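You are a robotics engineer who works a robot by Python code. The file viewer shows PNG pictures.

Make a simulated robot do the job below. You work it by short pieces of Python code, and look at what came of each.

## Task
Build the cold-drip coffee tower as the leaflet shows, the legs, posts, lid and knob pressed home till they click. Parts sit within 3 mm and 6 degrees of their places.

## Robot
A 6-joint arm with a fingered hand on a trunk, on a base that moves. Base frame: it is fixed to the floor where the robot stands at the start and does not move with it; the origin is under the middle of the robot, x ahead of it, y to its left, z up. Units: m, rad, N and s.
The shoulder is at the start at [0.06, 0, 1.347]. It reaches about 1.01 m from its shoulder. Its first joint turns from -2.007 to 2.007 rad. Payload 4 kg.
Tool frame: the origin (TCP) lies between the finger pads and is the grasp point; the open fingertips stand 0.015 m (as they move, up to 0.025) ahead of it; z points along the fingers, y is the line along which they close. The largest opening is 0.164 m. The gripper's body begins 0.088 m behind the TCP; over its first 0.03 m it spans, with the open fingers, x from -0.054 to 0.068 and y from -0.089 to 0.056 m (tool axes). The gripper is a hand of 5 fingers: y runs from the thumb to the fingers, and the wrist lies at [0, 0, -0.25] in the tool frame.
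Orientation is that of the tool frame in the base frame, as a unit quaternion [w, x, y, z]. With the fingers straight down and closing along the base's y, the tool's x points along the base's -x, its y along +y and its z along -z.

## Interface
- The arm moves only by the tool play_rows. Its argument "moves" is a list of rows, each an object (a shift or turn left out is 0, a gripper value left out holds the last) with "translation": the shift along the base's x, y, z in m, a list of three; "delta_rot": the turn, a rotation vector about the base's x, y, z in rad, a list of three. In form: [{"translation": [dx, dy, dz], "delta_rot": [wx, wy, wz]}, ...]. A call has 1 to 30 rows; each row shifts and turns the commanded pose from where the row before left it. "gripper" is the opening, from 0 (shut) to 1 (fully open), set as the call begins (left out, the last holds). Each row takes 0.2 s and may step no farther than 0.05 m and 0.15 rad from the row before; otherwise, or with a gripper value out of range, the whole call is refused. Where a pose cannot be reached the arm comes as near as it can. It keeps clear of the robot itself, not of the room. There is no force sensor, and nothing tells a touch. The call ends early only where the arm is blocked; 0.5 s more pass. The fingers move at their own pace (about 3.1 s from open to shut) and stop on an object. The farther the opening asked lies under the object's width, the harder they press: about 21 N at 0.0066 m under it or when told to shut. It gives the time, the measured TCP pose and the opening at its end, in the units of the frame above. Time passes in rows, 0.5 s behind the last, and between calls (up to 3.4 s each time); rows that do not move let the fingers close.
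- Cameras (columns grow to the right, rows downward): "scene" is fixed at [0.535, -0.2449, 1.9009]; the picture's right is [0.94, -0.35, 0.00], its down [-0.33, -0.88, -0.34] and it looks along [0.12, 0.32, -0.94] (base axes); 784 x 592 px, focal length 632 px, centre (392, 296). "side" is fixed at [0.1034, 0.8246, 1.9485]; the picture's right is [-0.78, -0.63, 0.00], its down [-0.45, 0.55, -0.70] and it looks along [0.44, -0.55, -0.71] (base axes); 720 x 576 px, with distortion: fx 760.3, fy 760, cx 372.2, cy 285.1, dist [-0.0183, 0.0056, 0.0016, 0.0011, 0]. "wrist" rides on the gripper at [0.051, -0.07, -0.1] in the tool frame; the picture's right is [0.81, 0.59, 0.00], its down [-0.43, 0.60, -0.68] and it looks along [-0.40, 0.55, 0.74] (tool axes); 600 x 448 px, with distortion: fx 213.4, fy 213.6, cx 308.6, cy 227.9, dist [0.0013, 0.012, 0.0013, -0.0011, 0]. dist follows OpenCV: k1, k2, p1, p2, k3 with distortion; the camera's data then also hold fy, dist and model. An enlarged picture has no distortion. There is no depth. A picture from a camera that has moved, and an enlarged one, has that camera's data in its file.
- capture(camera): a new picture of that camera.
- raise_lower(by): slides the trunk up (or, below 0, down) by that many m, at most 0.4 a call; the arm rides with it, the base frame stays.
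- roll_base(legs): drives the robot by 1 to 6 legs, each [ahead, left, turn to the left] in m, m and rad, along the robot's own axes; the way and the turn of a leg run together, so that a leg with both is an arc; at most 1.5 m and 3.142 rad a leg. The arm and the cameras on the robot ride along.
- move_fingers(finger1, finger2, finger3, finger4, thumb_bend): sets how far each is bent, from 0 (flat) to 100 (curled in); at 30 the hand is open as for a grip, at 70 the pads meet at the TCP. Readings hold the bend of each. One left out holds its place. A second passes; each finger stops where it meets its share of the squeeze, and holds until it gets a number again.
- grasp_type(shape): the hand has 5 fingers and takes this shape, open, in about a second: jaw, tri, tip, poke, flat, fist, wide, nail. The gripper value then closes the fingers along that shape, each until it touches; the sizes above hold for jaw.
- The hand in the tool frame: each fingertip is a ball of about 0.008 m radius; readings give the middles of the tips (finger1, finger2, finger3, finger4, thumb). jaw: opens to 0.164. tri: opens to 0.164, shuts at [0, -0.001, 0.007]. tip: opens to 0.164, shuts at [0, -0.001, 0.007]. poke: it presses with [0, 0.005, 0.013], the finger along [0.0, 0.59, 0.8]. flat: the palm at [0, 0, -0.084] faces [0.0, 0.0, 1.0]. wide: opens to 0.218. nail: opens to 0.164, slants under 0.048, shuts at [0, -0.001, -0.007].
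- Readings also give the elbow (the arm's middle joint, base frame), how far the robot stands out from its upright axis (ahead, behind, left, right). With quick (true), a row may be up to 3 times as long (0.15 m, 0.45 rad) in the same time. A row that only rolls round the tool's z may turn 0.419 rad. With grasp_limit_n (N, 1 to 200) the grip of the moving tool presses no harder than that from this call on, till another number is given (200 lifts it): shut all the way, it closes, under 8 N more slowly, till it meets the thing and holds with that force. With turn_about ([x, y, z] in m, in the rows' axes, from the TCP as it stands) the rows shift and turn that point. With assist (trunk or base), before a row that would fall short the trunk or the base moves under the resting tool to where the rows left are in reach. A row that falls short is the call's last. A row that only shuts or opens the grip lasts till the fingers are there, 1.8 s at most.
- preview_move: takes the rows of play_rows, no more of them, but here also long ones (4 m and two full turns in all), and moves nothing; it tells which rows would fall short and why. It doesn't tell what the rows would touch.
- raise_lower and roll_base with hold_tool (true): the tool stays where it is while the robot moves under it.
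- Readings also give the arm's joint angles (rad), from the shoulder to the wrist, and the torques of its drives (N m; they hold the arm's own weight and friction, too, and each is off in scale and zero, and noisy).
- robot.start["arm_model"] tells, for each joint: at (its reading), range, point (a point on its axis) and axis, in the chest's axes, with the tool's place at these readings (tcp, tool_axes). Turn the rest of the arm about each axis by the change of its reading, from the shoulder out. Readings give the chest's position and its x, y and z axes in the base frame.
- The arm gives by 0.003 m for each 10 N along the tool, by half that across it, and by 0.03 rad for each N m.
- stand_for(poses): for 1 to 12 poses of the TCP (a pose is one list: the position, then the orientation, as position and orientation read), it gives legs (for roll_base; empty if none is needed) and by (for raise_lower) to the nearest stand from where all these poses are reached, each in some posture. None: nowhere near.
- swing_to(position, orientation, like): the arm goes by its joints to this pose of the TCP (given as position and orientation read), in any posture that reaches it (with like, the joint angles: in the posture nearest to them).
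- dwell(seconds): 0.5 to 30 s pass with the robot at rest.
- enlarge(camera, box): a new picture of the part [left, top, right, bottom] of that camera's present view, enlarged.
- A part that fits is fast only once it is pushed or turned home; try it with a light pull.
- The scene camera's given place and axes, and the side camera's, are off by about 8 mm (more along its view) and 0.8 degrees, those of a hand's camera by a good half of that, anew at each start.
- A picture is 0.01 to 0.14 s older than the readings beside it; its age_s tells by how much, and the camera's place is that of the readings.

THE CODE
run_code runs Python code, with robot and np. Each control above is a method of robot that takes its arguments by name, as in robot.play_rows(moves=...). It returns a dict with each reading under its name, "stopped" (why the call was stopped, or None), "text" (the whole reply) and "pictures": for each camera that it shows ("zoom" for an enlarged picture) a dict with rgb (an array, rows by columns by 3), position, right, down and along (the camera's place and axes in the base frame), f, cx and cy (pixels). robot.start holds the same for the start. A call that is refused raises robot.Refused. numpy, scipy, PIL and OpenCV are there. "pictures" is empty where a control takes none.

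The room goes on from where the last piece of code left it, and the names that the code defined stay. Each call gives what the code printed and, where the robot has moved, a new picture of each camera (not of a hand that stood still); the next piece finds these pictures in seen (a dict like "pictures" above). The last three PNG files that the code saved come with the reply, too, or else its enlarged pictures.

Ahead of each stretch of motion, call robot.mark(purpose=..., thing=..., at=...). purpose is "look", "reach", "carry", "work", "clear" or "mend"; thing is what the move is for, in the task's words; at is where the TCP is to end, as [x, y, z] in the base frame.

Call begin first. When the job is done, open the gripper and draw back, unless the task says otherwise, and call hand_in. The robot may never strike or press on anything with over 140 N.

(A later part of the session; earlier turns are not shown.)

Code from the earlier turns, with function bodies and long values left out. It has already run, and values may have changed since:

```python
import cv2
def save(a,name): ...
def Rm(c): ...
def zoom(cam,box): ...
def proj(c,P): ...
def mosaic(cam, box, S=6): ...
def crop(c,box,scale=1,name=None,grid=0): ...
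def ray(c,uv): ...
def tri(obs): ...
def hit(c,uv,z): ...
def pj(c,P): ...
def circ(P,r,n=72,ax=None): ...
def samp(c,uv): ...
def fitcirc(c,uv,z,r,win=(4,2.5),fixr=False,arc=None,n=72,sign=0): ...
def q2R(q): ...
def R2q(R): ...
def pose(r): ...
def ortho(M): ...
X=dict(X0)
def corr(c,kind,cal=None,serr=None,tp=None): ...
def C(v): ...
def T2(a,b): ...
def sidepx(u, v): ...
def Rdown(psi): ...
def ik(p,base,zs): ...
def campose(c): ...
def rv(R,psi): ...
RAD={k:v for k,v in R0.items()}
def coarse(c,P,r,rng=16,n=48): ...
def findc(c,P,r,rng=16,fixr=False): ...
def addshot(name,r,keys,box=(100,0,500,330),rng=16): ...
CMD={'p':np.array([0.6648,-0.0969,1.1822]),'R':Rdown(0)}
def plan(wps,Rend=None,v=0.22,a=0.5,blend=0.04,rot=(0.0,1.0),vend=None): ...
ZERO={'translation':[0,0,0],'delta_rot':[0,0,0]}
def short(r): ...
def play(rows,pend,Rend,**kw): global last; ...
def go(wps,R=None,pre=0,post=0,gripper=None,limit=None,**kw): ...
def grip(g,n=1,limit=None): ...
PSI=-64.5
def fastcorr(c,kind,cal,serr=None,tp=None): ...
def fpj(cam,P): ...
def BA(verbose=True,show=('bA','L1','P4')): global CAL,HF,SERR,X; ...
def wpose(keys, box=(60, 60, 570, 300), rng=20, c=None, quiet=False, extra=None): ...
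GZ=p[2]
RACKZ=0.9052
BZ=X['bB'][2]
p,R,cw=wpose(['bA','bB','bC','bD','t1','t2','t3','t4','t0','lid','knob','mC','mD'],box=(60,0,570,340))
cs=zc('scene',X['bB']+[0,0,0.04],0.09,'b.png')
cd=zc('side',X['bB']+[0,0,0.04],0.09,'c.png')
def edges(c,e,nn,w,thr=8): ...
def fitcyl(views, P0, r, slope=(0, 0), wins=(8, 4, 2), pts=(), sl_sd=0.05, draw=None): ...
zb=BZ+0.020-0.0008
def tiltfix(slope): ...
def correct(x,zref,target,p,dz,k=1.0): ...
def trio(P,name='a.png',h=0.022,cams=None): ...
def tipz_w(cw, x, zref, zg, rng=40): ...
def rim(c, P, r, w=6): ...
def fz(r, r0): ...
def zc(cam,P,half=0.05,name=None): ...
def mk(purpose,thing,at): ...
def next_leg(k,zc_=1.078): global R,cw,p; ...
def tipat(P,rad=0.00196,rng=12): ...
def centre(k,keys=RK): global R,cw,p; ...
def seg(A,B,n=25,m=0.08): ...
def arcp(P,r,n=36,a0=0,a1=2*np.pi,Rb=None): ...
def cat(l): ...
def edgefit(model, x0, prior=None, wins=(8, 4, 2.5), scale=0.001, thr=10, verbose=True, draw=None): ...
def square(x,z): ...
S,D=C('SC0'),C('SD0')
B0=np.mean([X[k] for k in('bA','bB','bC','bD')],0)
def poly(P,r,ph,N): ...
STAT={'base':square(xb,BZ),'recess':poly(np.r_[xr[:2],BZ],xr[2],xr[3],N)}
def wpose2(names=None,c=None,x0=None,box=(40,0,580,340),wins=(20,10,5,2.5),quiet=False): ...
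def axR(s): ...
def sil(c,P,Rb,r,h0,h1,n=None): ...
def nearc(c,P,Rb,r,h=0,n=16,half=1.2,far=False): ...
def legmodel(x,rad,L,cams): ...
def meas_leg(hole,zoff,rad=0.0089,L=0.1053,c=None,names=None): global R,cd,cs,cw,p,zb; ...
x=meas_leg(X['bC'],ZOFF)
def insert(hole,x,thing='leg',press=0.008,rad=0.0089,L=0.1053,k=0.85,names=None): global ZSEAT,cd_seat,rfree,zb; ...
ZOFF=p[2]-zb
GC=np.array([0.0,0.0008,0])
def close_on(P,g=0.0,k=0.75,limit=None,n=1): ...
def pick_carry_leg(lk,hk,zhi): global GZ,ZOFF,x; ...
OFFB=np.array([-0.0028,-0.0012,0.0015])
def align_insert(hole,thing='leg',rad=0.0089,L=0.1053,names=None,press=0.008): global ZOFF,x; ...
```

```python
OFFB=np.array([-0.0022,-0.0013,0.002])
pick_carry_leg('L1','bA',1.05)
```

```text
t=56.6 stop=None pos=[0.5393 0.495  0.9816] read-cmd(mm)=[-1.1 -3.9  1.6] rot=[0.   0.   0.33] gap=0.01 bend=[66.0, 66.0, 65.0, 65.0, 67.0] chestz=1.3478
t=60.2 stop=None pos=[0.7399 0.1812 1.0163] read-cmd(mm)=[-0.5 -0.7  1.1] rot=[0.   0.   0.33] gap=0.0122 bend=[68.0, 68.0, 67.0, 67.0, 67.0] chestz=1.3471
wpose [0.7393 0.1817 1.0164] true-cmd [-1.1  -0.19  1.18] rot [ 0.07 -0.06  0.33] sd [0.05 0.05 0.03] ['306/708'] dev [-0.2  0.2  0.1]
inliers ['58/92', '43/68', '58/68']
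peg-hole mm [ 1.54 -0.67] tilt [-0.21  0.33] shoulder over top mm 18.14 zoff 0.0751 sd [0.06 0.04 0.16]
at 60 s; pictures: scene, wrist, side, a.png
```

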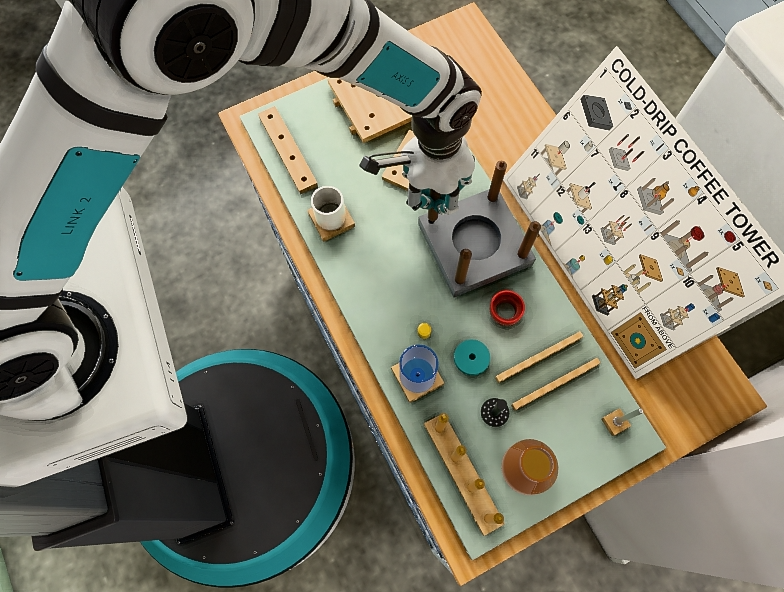

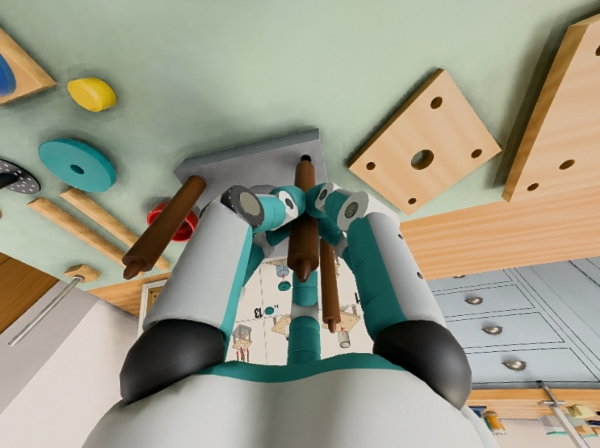

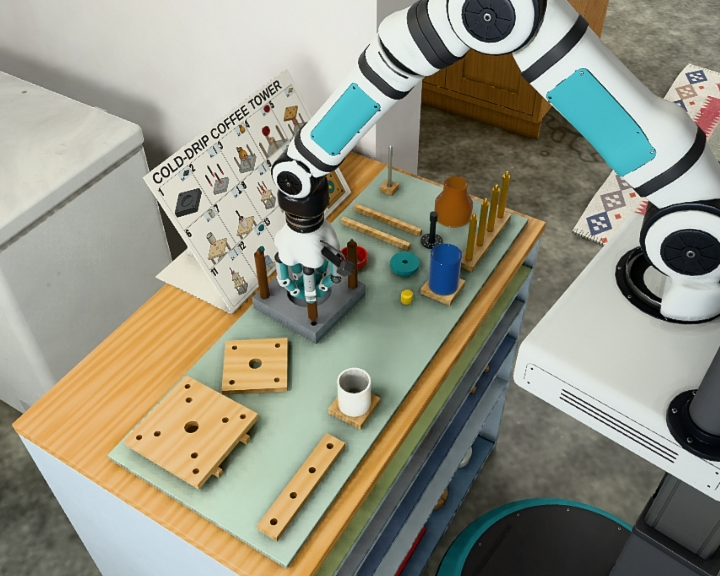

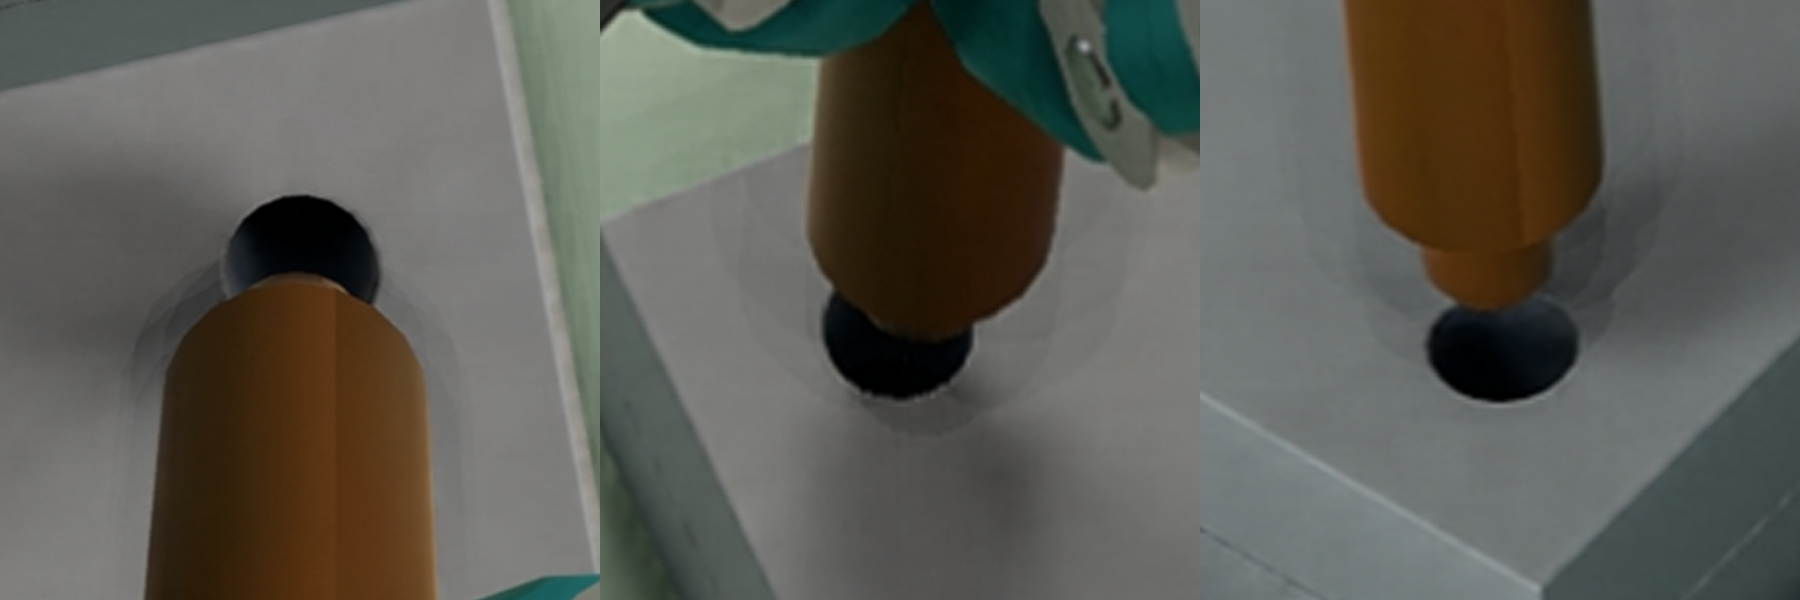

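```python
OFFS=np.array([-0.0022,-0.0013])   # settled true - commanded
def align_insert(hole,thing='leg',rad=0.0089,L=0.1053,names=None,press=0.008):
    global x,ZOFF
    ZOFF=p[2]-zb
    tgt=hole[:2]-0.6*(OFFS-(p-CMD['p'])[:2])
    g,Rn=correct(x,zb-0.011,tgt,p,0.0135-(zb-hole[2]),0.8 if np.linalg.norm(x[2:4])>0.012 else 0.0)
    r=go([g],Rn,v=0.03,post=1)
    x=meas_leg(hole,ZOFF,rad,L,names=names); trio(hole+[0,0,0.005])
    ZOFF=p[2]-zb
    if np.linalg.norm(x[:2]-hole[:2])<0.0017 and np.linalg.norm(x[2:4])<0.02: return insert(hole,x,thing,press,rad,L,names=names)
    print('not lined up')
align_insert(X['bA'])
```

```text
t=61.1 stop=None pos=[0.737  0.183  1.0111] read-cmd(mm)=[-2.5 -0.2  0.5] rot=[0.   0.   0.33] gap=0.0118 bend=[68.0, 68.0, 67.0, 67.0, 67.0] chestz=1.3471
wpose [0.7378 0.1832 1.0113] true-cmd [-1.71 -0.    0.75] rot [ 0.06 -0.06  0.33] sd [0.04 0.06 0.03] ['294/708'] dev [ 0.4  0.1 -0.1]
inliers ['79/92', '43/68', '61/68']
peg-hole mm [-0.11  0.95] tilt [-0.01  0.27] shoulder over top mm 12.97 zoff 0.0752 sd [0.05 0.05 0.11]
t=62.0 stop=None pos=[0.7382 0.1808 1.0025] read-cmd(mm)=[-1.4 -1.6 -0.1] rot=[0.   0.   0.23] gap=0.0118 bend=[68.0, 68.0, 67.0, 67.0, 67.0] chestz=1.3471
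entry N [-1.6  2.3]
t=62.9 stop=None pos=[0.7374 0.1818 0.9976] read-cmd(mm)=[-2.2 -0.6  8. ] rot=[ 0.04 -0.16  0.23] gap=0.012 bend=[68.0, 68.0, 67.0, 67.0, 67.0] chestz=1.3472
press N [18.9 10.2]
t=63.7 stop=None pos=[0.7379 0.181  0.9984] read-cmd(mm)=[-1.7 -1.4 -0.2] rot=[0.06 0.1  0.23] gap=0.0119 bend=[68.0, 68.0, 67.0, 67.0, 67.0] chestz=1.3468
pull N [-6.   1.9]
wpose [0.7378 0.1817 0.9986] true-cmd [-1.84 -0.65  0.03] rot [ 0.09 -0.01  0.3 ] sd [0.04 0.07 0.03] ['260/708'] dev [ 0.3  0.6 -0.3]
inliers ['71/92', '34/68', '60/68']
peg-hole mm [ 0.14 -0.13] tilt [-0.24  0.04] shoulder over top mm 0.21 zoff 0.0752 sd [0.05 0.04 0.11]
rim rise mm: seated 0.36 now 0.38
at 64 s; pictures: scene, wrist, side, a.png
```

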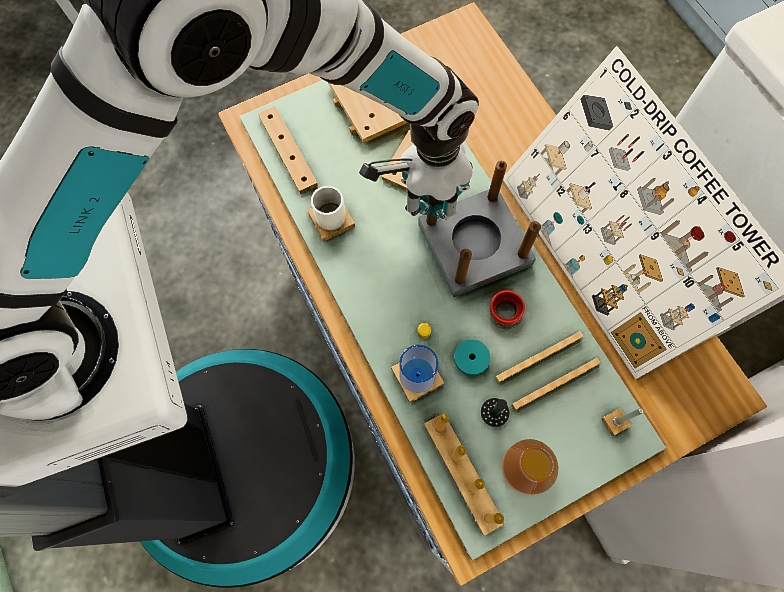

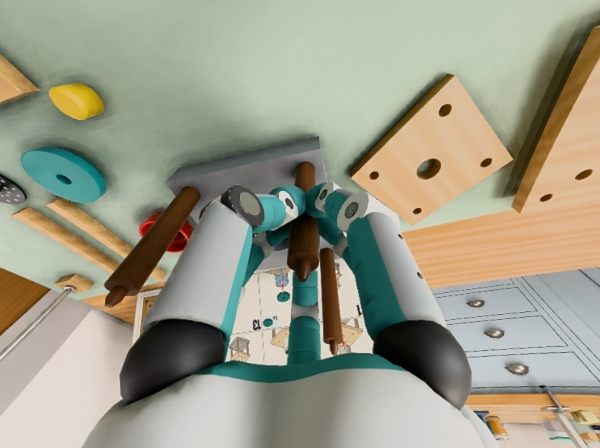

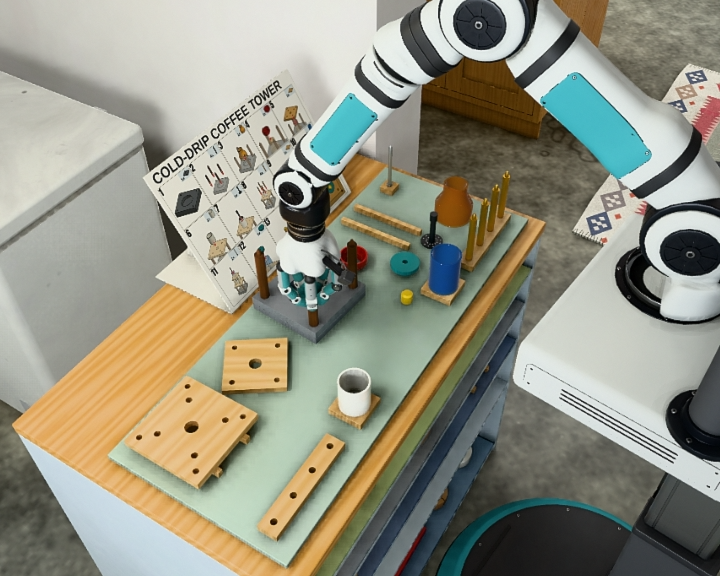

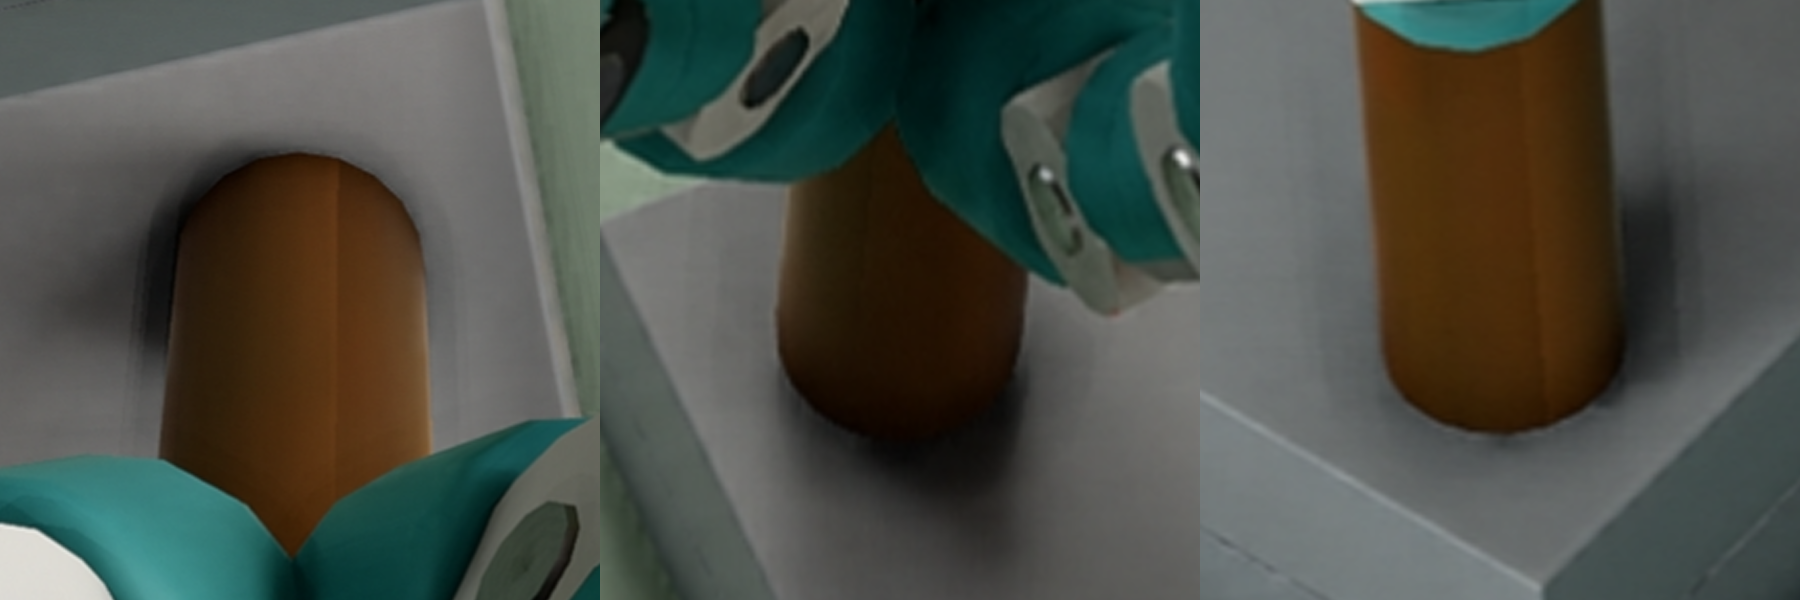

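```python
I3=np.eye(3)
def overlay(c,curves,P,h,size=600):
    uv=pj(c,P)[0]; hh=h*c['f']/np.linalg.norm(P-c['position']); s=size/2/hh
    im=cv2.warpAffine(c['rgb'],np.array([[s,0,size/2-s*uv[0]],[0,s,size/2-s*uv[1]]]),(size,size),flags=cv2.INTER_CUBIC)
    for Q in curves:
        for u in (pj(c,Q)-uv)*s+size/2:
            if np.all(np.abs(u)<1e4): cv2.circle(im,(int(round(u[0])),int(round(u[1]))),1,(255,0,255),-1)
    return im
MATZ=0.8912
W1c=C('W1')
xc=edgefit(lambda x:[(c,)+cat([arcp(x[:3],x[3],60),arcp(x[:3],x[4],60)]) for c in(S,D)],np.r_[X['car'],0.026,0.023],wins=(4,2.5,2),thr=5);print('carafe rim',xc)
xb2=edgefit(lambda x:[(D,)+cat([nearc(D,np.r_[xc[:2],x[0]],I3,x[1],n=30),sil(D,np.r_[xc[:2],MATZ],I3,x[1],0.005,0.03)]),(S,)+nearc(S,np.r_[xc[:2],x[0]],I3,x[1],n=30)],[MATZ,0.04],wins=(6,3,2));print('carafe foot',xb2)
xf=edgefit(lambda x:[(c,)+nearc(c,np.r_[B0[:2],x[0]],I3,0.0417,n=30,far=True) for c in(D,)],[0.905],wins=(10,5,3),thr=4);print('recess floor',xf)
P=np.r_[xc[:2],0.935]
a=overlay(D,[arcp(xc[:3],xc[3])[0],arcp(xc[:3]-[0,0,0.02],xc[3])[0],arcp(np.r_[xc[:2],xb2[0]],xb2[1])[0],arcp(np.r_[xc[:2],xb2[0]+0.035],xb2[1])[0]],P,0.07)
b=overlay(D,[arcp(np.r_[B0[:2],xf[0]],0.0417)[0]],B0,0.06)
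F0=X['funrim']
c_=overlay(D,[arcp(F0,0.0278)[0],arcp(F0-[0,0,0.016],0.0278)[0],arcp(np.r_[F0[:2],MATZ],0.021)[0]],F0-[0,0,0.01],0.04)
save(np.hstack([a,b,c_]),'a.png')
W0c=C('W0')
trio(F0-[0,0,0.01],'b.png',0.04,cams=(S,W0c,W1c))
```

```text
inliers ['117/120', '81/120']
carafe rim [ 0.7305 -0.2504  0.9764  0.0249  0.0219]
inliers ['58/70', '30/30']
carafe foot [0.8933 0.0398]
inliers ['24/30']
recess floor [0.9079]
at 64 s; pictures: a.png, b.png
```

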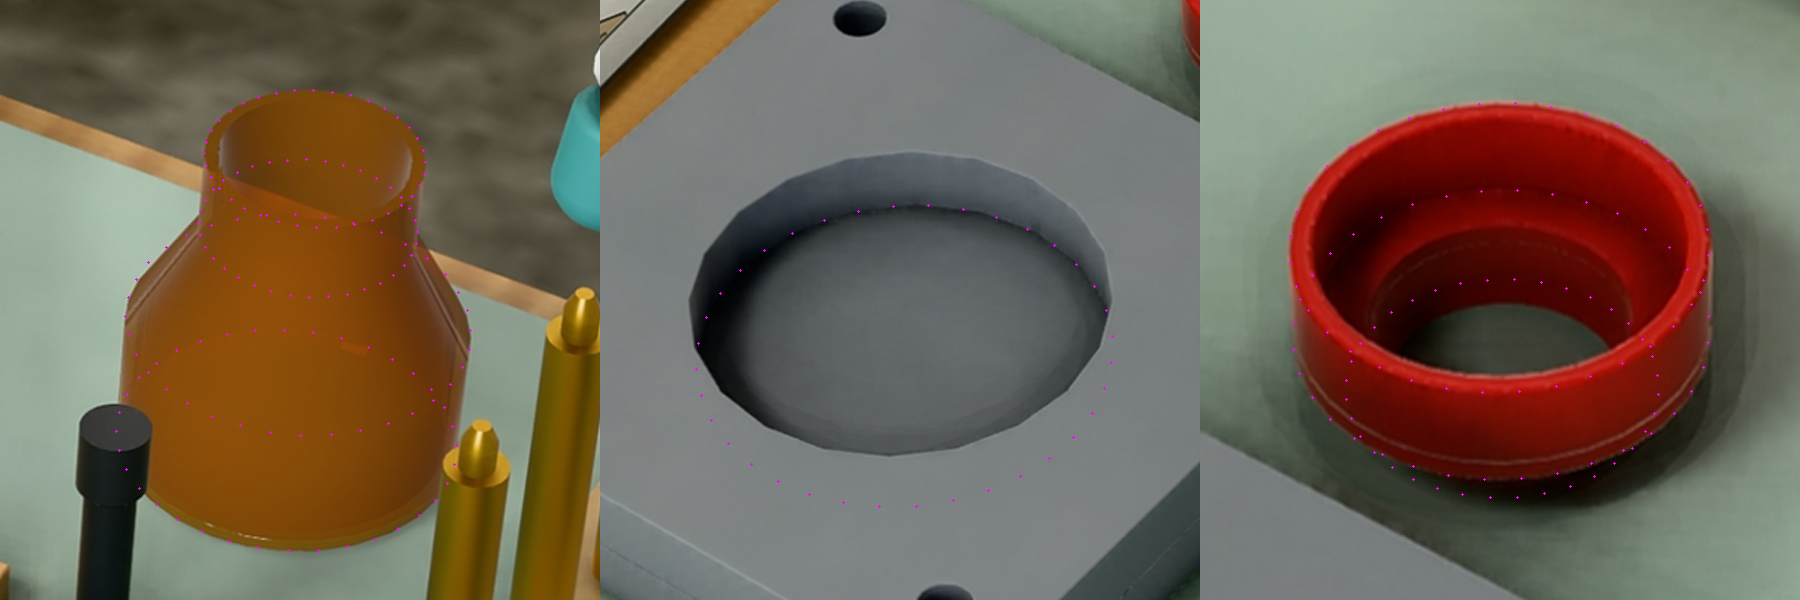

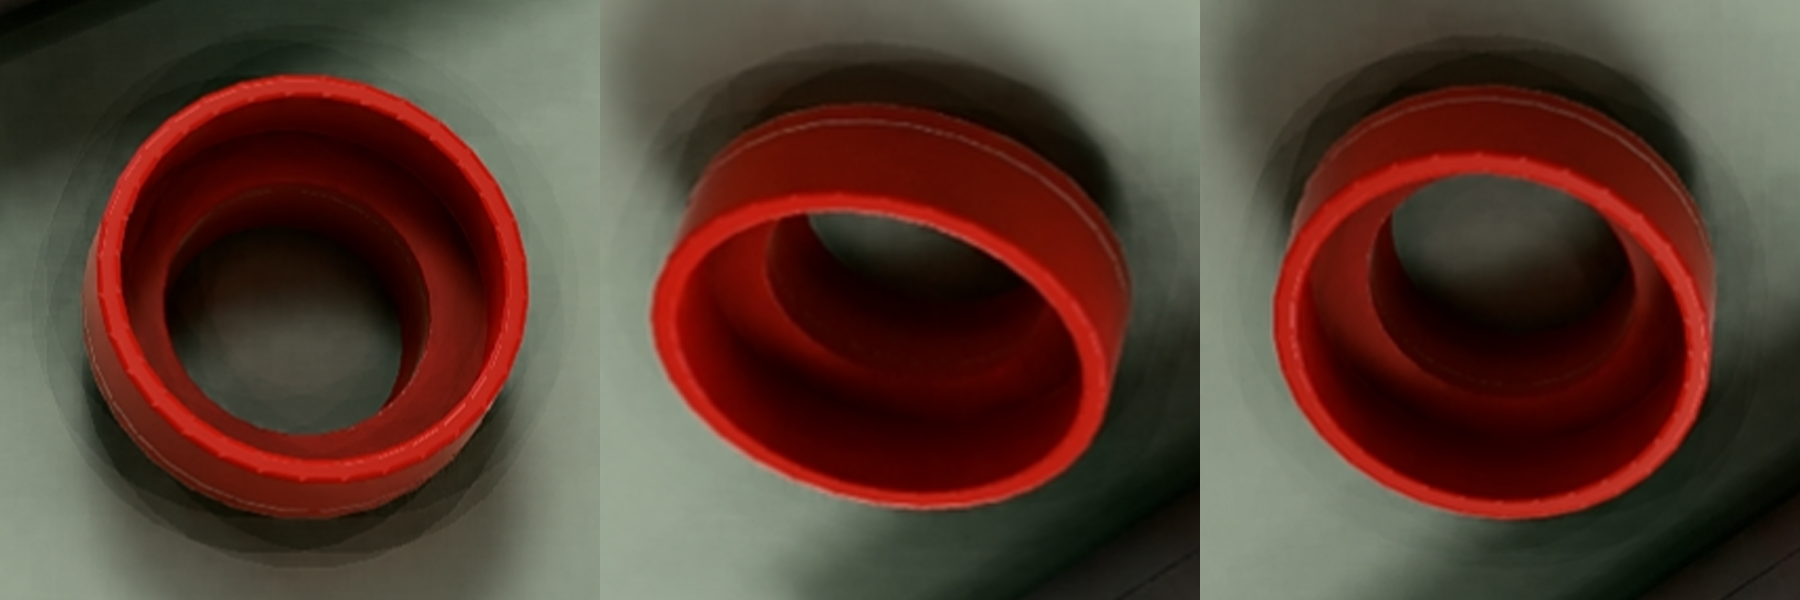

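```python
MATZ=0.8932
X['carrim']=xc[:3].copy()
mk('clear','leg',np.r_[CMD['p'][:2],1.09]); grip(0.22)
OFF=np.array([-0.0022,-0.0015,0.0015])
tgt=np.r_[X['carrim'][:2],0.9745]; g=tgt-OFF; c0=CMD['p'].copy()
mk('reach','carafe',tgt)
r=go([np.r_[c0[:2],1.10],np.r_[g[:2],1.085],g],v=0.22,a=0.35,blend=[0.03,0.035],gripper=0.44,post=1)
print(r['fingertips'])
STAT.pop('bA'); X['LA']=tipat(X['bA']+[0,0,0.1163]);RAD['LA']=0.00196
STAT['LA']=arcp(X['LA'],0.00196,16); STAT['LAs']=arcp(X['bA']+[0,0,0.1053],0.0089,24)
STAT['filt']=arcp(X['filt'],0.0079,24); STAT['carrim']=cat([arcp(xc[:3],xc[3],40),arcp(xc[:3],xc[4],40)])
for k in('P1','P2','P3','P4'): STAT[k]=cat([arcp(X[k],0.00196,12),arcp(X[k]-[0,0,0.011],0.0069,20)])
p,R,cw=wpose2(); print('carafe - tcp',(X['carrim']-p)*1000)
crop(cw,[700,400,2600,1900],0.5,'a.png');
```

```text
t=65.1 stop=None pos=[0.7379 0.1802 0.9993] read-cmd(mm)=[-1.7 -2.2  0.7] rot=[0.   0.   0.23] gap=0.0382 bend=[61.0, 61.0, 61.0, 61.0, 61.0] chestz=1.3472
t=69.8 stop=None pos=[ 0.7312 -0.248   0.9732] read-cmd(mm)=[-1.5  0.9  0.2] rot=[0.06 0.1  0.23] gap=0.0736 bend=[53.0, 53.0, 52.0, 53.0, 52.0] chestz=1.3461
[[0.0405, -0.0146, 0.0065], [0.0267, 0.0352, 0.0065], [-0.0257, 0.0355, 0.006], [-0.0412, -0.0143, 0.0064], [-0.0003, -0.0445, 0.0058]]
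scene not found (np.float64(0.00231338684109868), np.float64(0.3423347802005124))
one view [0.7389 0.1809 1.0395] diff mm [-0.    0.02  0.  ]
wpose [ 0.7306 -0.2481  0.9742] true-cmd [-2.09  0.8   1.21] rot [ 0.16 -0.12  0.33] sd [0.02 0.02 0.03] ['128/956'] dev [-0.1 -0.3  0.4]
carafe - tcp [-0.107  -2.2963  2.1814]
at 70 s; pictures: scene, wrist, side, a.png
```

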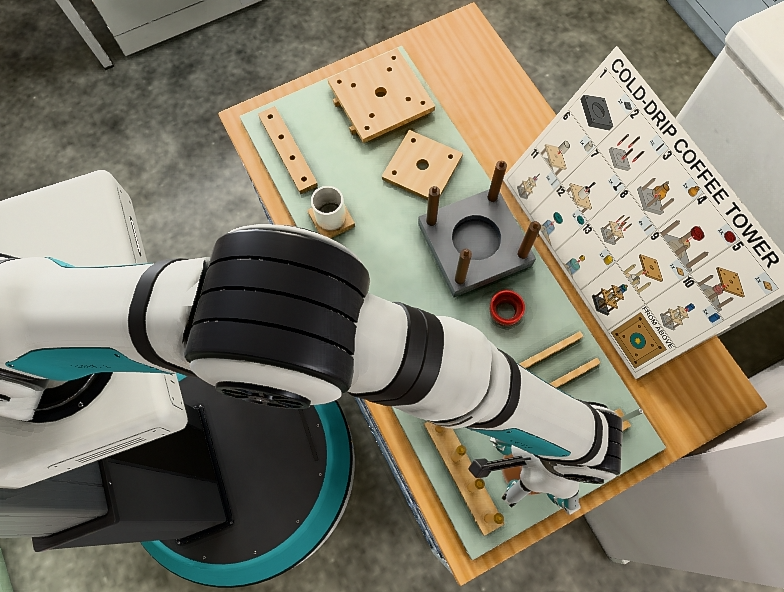

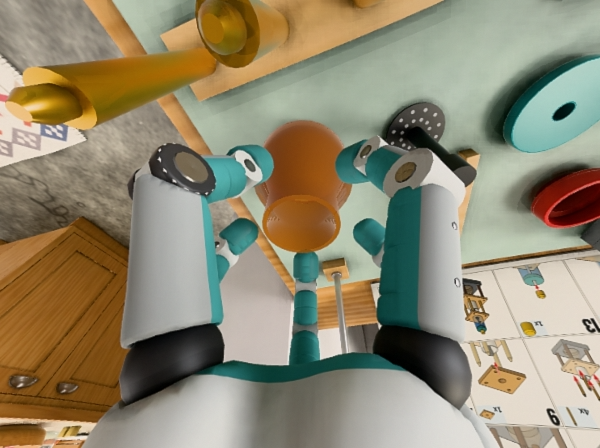

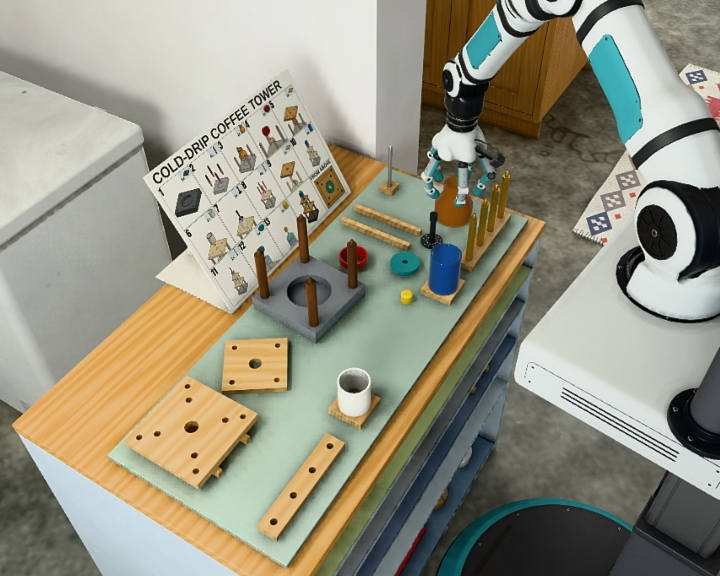

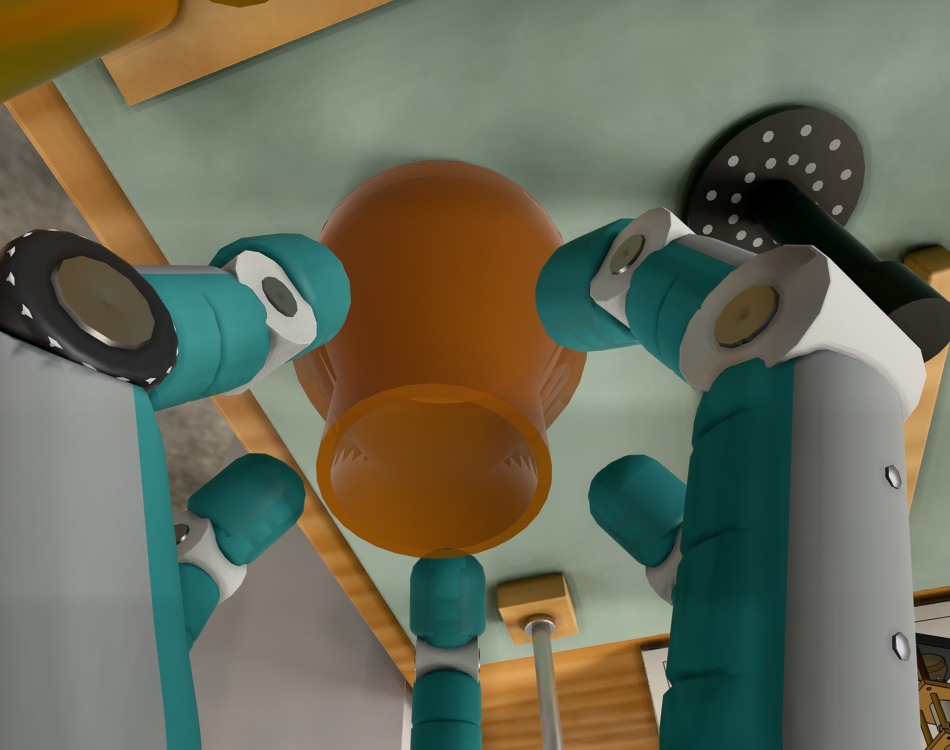

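```python
GZ=p[2]; GC=np.array([0,0.0005,0])
r=close_on(X['carrim'],n=4,limit=15)
print(r['fingertips']); assert 0.035<r['finger_gap']<0.055
ZOFF=GZ-MATZ
tgt=np.r_[B0[:2],BZ+ZOFF+0.006]-Rdown(PSI)@GC; g=tgt-np.array([-0.0021,-0.0010,0.0013]); c0=CMD['p'].copy()
mk('carry','carafe',tgt)
r=go([np.r_[c0[:2],1.15],np.r_[g[:2],1.15],g],v=0.2,a=0.35,blend=[0.06,0.035],post=1)
for k in('carrim',): STAT.pop(k)
p,R,cw=wpose2()
def fitpart(modelf,P0,wins=(14,8,4,2.5),half=0.06,Pview=None,thr=8,s0=None,sd=0.02,cams=None):
    global cs,cd
    Pv=P0 if Pview is None else Pview
    if cams is None:
        cs=zc('scene',Pv,half); cd=zc('side',Pv,half); cams={'w':cw,'s':cs,'d':cd}
    s0=np.zeros(2) if s0 is None else s0
    m=lambda x:[(c,)+cat(modelf(nm,c,x[:3],axR(x[3:5]))) for nm,c in cams.items()]
    x=edgefit(m,np.r_[P0,s0],prior=lambda x:np.r_[(x[:3]-P0)/0.003,(x[3:5]-s0)/sd],wins=wins,scale=[1e-3]*3+[1e-2]*2,thr=thr)
    print('part',x[:3],'tilt',np.round(np.degrees(x[3:5]),2),'sd',np.round(edgefit.sd[:3]*1000,2),np.round(np.degrees(edgefit.sd[3:]),2))
    save(np.hstack([overlay(c,[Q],Pv,half) for c,Q,T in m(x)]),'a.png')
    return x
def carafe_m(nm,c,P,Rb):
    l=[nearc(c,P,Rb,0.0398,n=30),sil(c,P,Rb,0.0398,0.002,0.03)]
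    if nm=='w': l=l[:1]+[arcp(P+Rb[:,2]*0.0831,0.0249,40,Rb=Rb),arcp(P+Rb[:,2]*0.0831,0.0219,40,Rb=Rb)]
    return l
xp=fitpart(carafe_m,p+R@(GC+[0,0,ZOFF]),half=0.07,Pview=B0+[0,0,0.03],wins=(10,6,4,2.5))
print('foot - recess mm',(xp[:3]-B0)*1000)
```

```text
t=71.3 stop=None pos=[ 0.73   -0.2516  0.9733] read-cmd(mm)=[-2.3 -0.9  0.3] rot=[0.06 0.1  0.23] gap=0.047 bend=[58.0, 58.0, 58.0, 59.0, 59.0] chestz=1.3461
[[0.0307, -0.0099, 0.0077], [0.0187, 0.0253, 0.006], [-0.0197, 0.0262, 0.007], [-0.0302, -0.0102, 0.0055], [0.0, -0.0301, 0.0069]]
t=76.5 stop=None pos=[0.8005 0.124  1.008 ] read-cmd(mm)=[-0.7 -2.5 -0.8] rot=[0.06 0.1  0.23] gap=0.0471 bend=[60.0, 59.0, 60.0, 60.0, 59.0] chestz=1.3462
wpose [0.7998 0.1254 1.0085] true-cmd [-1.37 -1.06 -0.35] rot [ 0.09 -0.05  0.3 ] sd [0.02 0.02 0.03] ['197/876'] dev [-0.2  1.2 -0.3]
inliers ['86/110', '33/76', '55/76']
part [0.8009 0.1257 0.9295] tilt [-0.36  0.14] sd [0.05 0.05 0.06] [0.04 0.04]
foot - recess mm [1.3748 0.0219 6.3053]
at 76 s; pictures: scene, wrist, side, a.png
```

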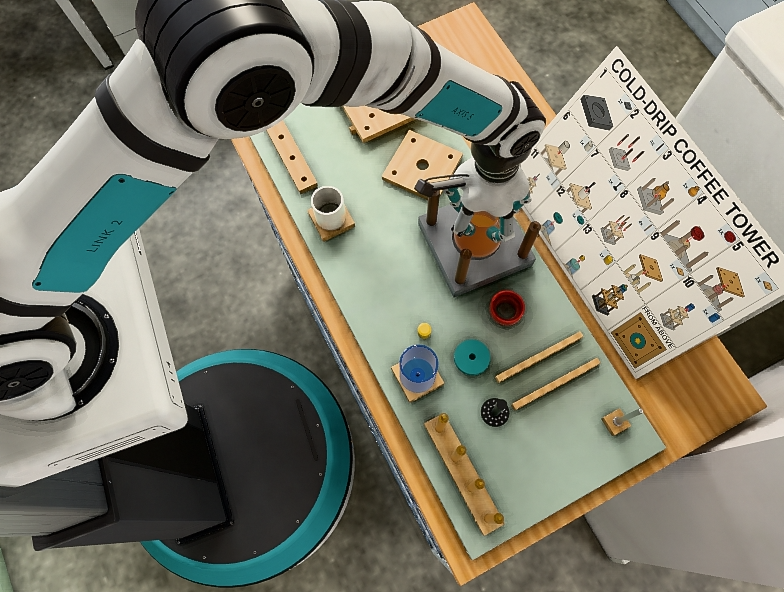

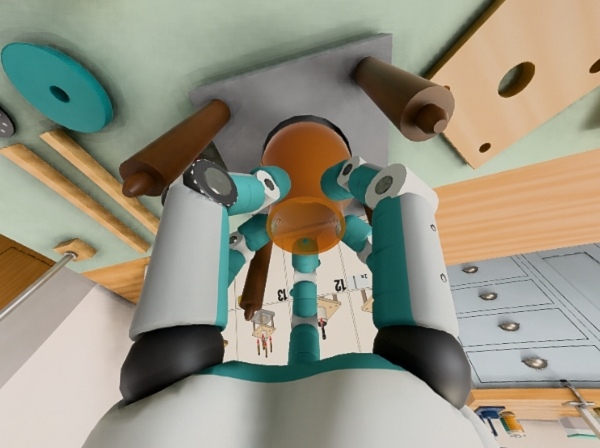

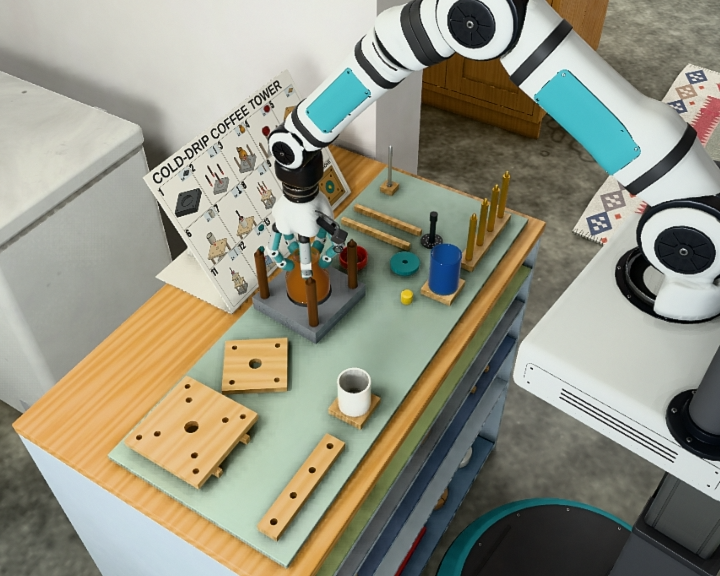

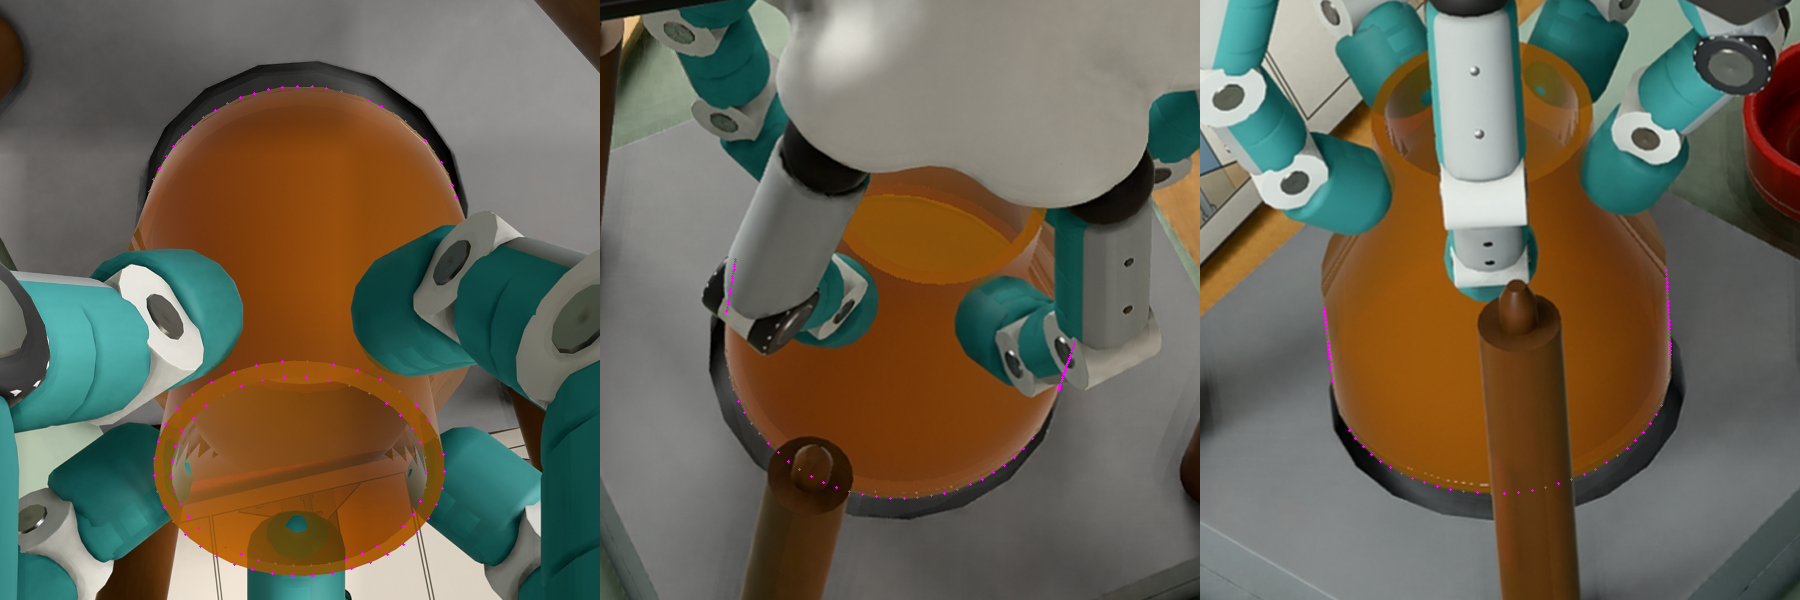

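```python
rfree=last; c0=CMD['p'].copy(); d=np.array([-0.001,0.0001])
mk('carry','carafe',np.r_[B0[:2],p[2]-0.0214])
r=go([c0+np.r_[d,-0.003],c0+np.r_[d,-0.0216]],v=0.025,blend=0.002); print('N',fz(r,rfree))
ZOFF=p[2]-xp[2]
p,R,cw=wpose2()
def carafe_m2(nm,c,P,Rb):
    l=[arcp(P+Rb[:,2]*0.0831,0.0249,40,Rb=Rb),arcp(P+Rb[:,2]*0.0831,0.0219,40,Rb=Rb)]
    if nm=='d': l+=[sil(c,P,Rb,0.0398,0.016,0.033)]
    return l
xp=fitpart(carafe_m2,p+R@(GC+[0,0,ZOFF]),half=0.07,Pview=B0+[0,0,0.04],wins=(10,6,4,2.5))
print('foot - recess mm',(xp[:3]-B0)*1000)
```

```text
t=77.8 stop=None pos=[0.7992 0.126  0.9877] read-cmd(mm)=[-1.  -0.6  0.5] rot=[0.06 0.1  0.23] gap=0.0472 bend=[60.0, 59.0, 60.0, 60.0, 59.0] chestz=1.3462
N [0.7 1.6]
wpose [0.7978 0.1262 0.9883] true-cmd [-2.34 -0.42  1.03] rot [ 0.07 -0.05  0.31] sd [0.02 0.02 0.02] ['167/876'] dev [-0.5  0.1  0.3]
inliers ['68/80', '21/80', '67/108']
part [0.7987 0.1267 0.9092] tilt [-0.07  0.03] sd [0.17 0.17 0.07] [0.09 0.12]
foot - recess mm [ -0.8002   0.9642 -13.9189]
at 78 s; pictures: scene, wrist, side, a.png
```

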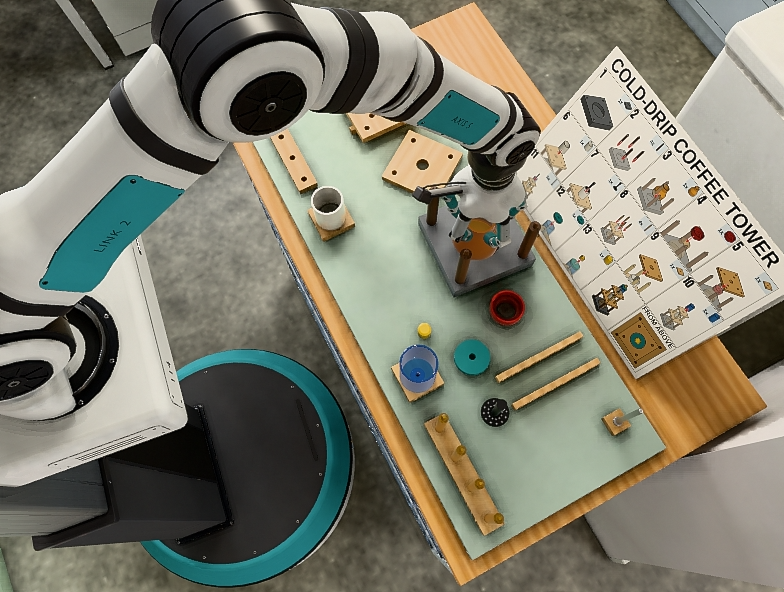

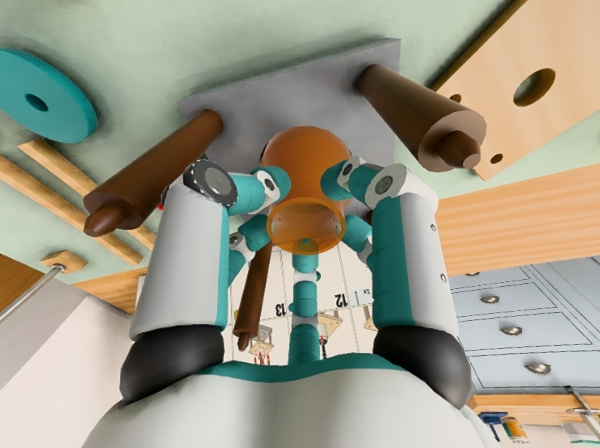

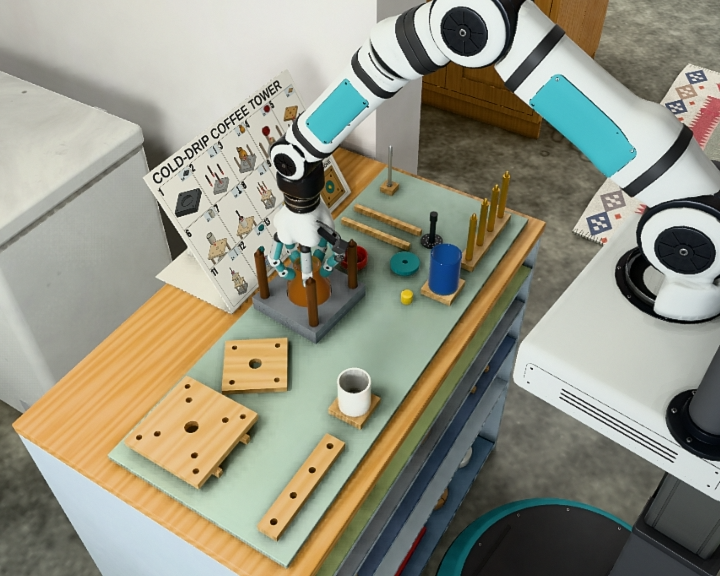

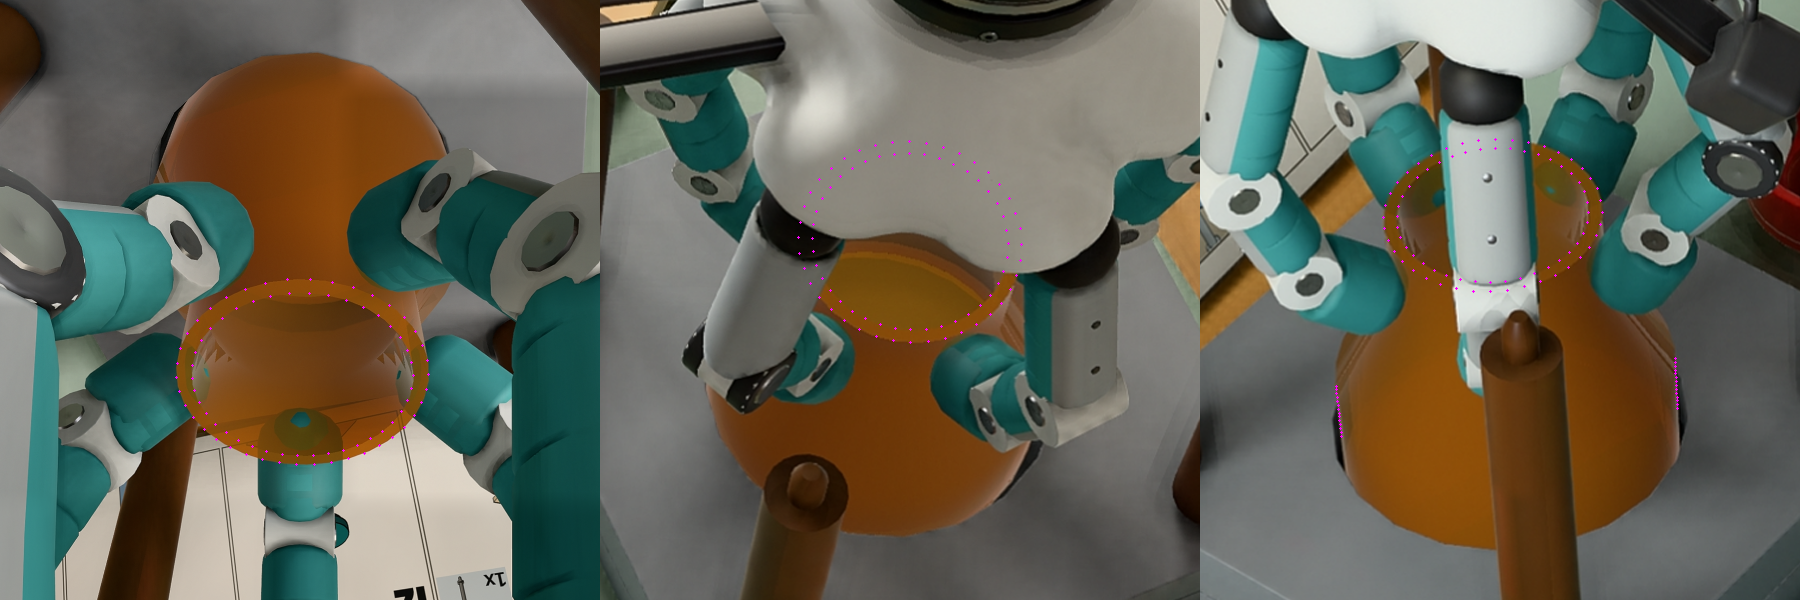

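```python
c0=CMD['p'].copy(); d=np.array([0.0008,-0.0009])
r=go([c0+np.r_[d,-0.0003],c0+np.r_[d,-0.0022]],v=0.01,blend=0.0003); print('N',fz(r,rfree))
p,R,cw=wpose2()
xp=fitpart(carafe_m2,p+R@(GC+[0,0,ZOFF]),half=0.07,Pview=B0+[0,0,0.04],wins=(10,6,4,2.5))
print('foot - recess mm',(xp[:3]-B0)*1000)
```

```text
t=78.3 stop=None pos=[0.7978 0.1252 0.9881] read-cmd(mm)=[-3.2 -0.5  3.1] rot=[0.06 0.1  0.23] gap=0.0473 bend=[60.0, 59.0, 60.0, 60.0, 59.0] chestz=1.3464
N [9.5 3.8]
wpose [0.7982 0.1256 0.9879] true-cmd [-2.79 -0.12  2.9 ] rot [ 0.12 -0.04  0.28] sd [0.02 0.02 0.02] ['160/876'] dev [ 0.5 -0.2 -0.6]
inliers ['68/80', '21/80', '66/108']
part [0.7988 0.1263 0.9093] tilt [ 0.03 -0.05] sd [0.18 0.18 0.08] [0.1  0.12]
foot - recess mm [ -0.7345   0.5703 -13.8904]
at 78 s; pictures: scene, wrist, side, a.png
```

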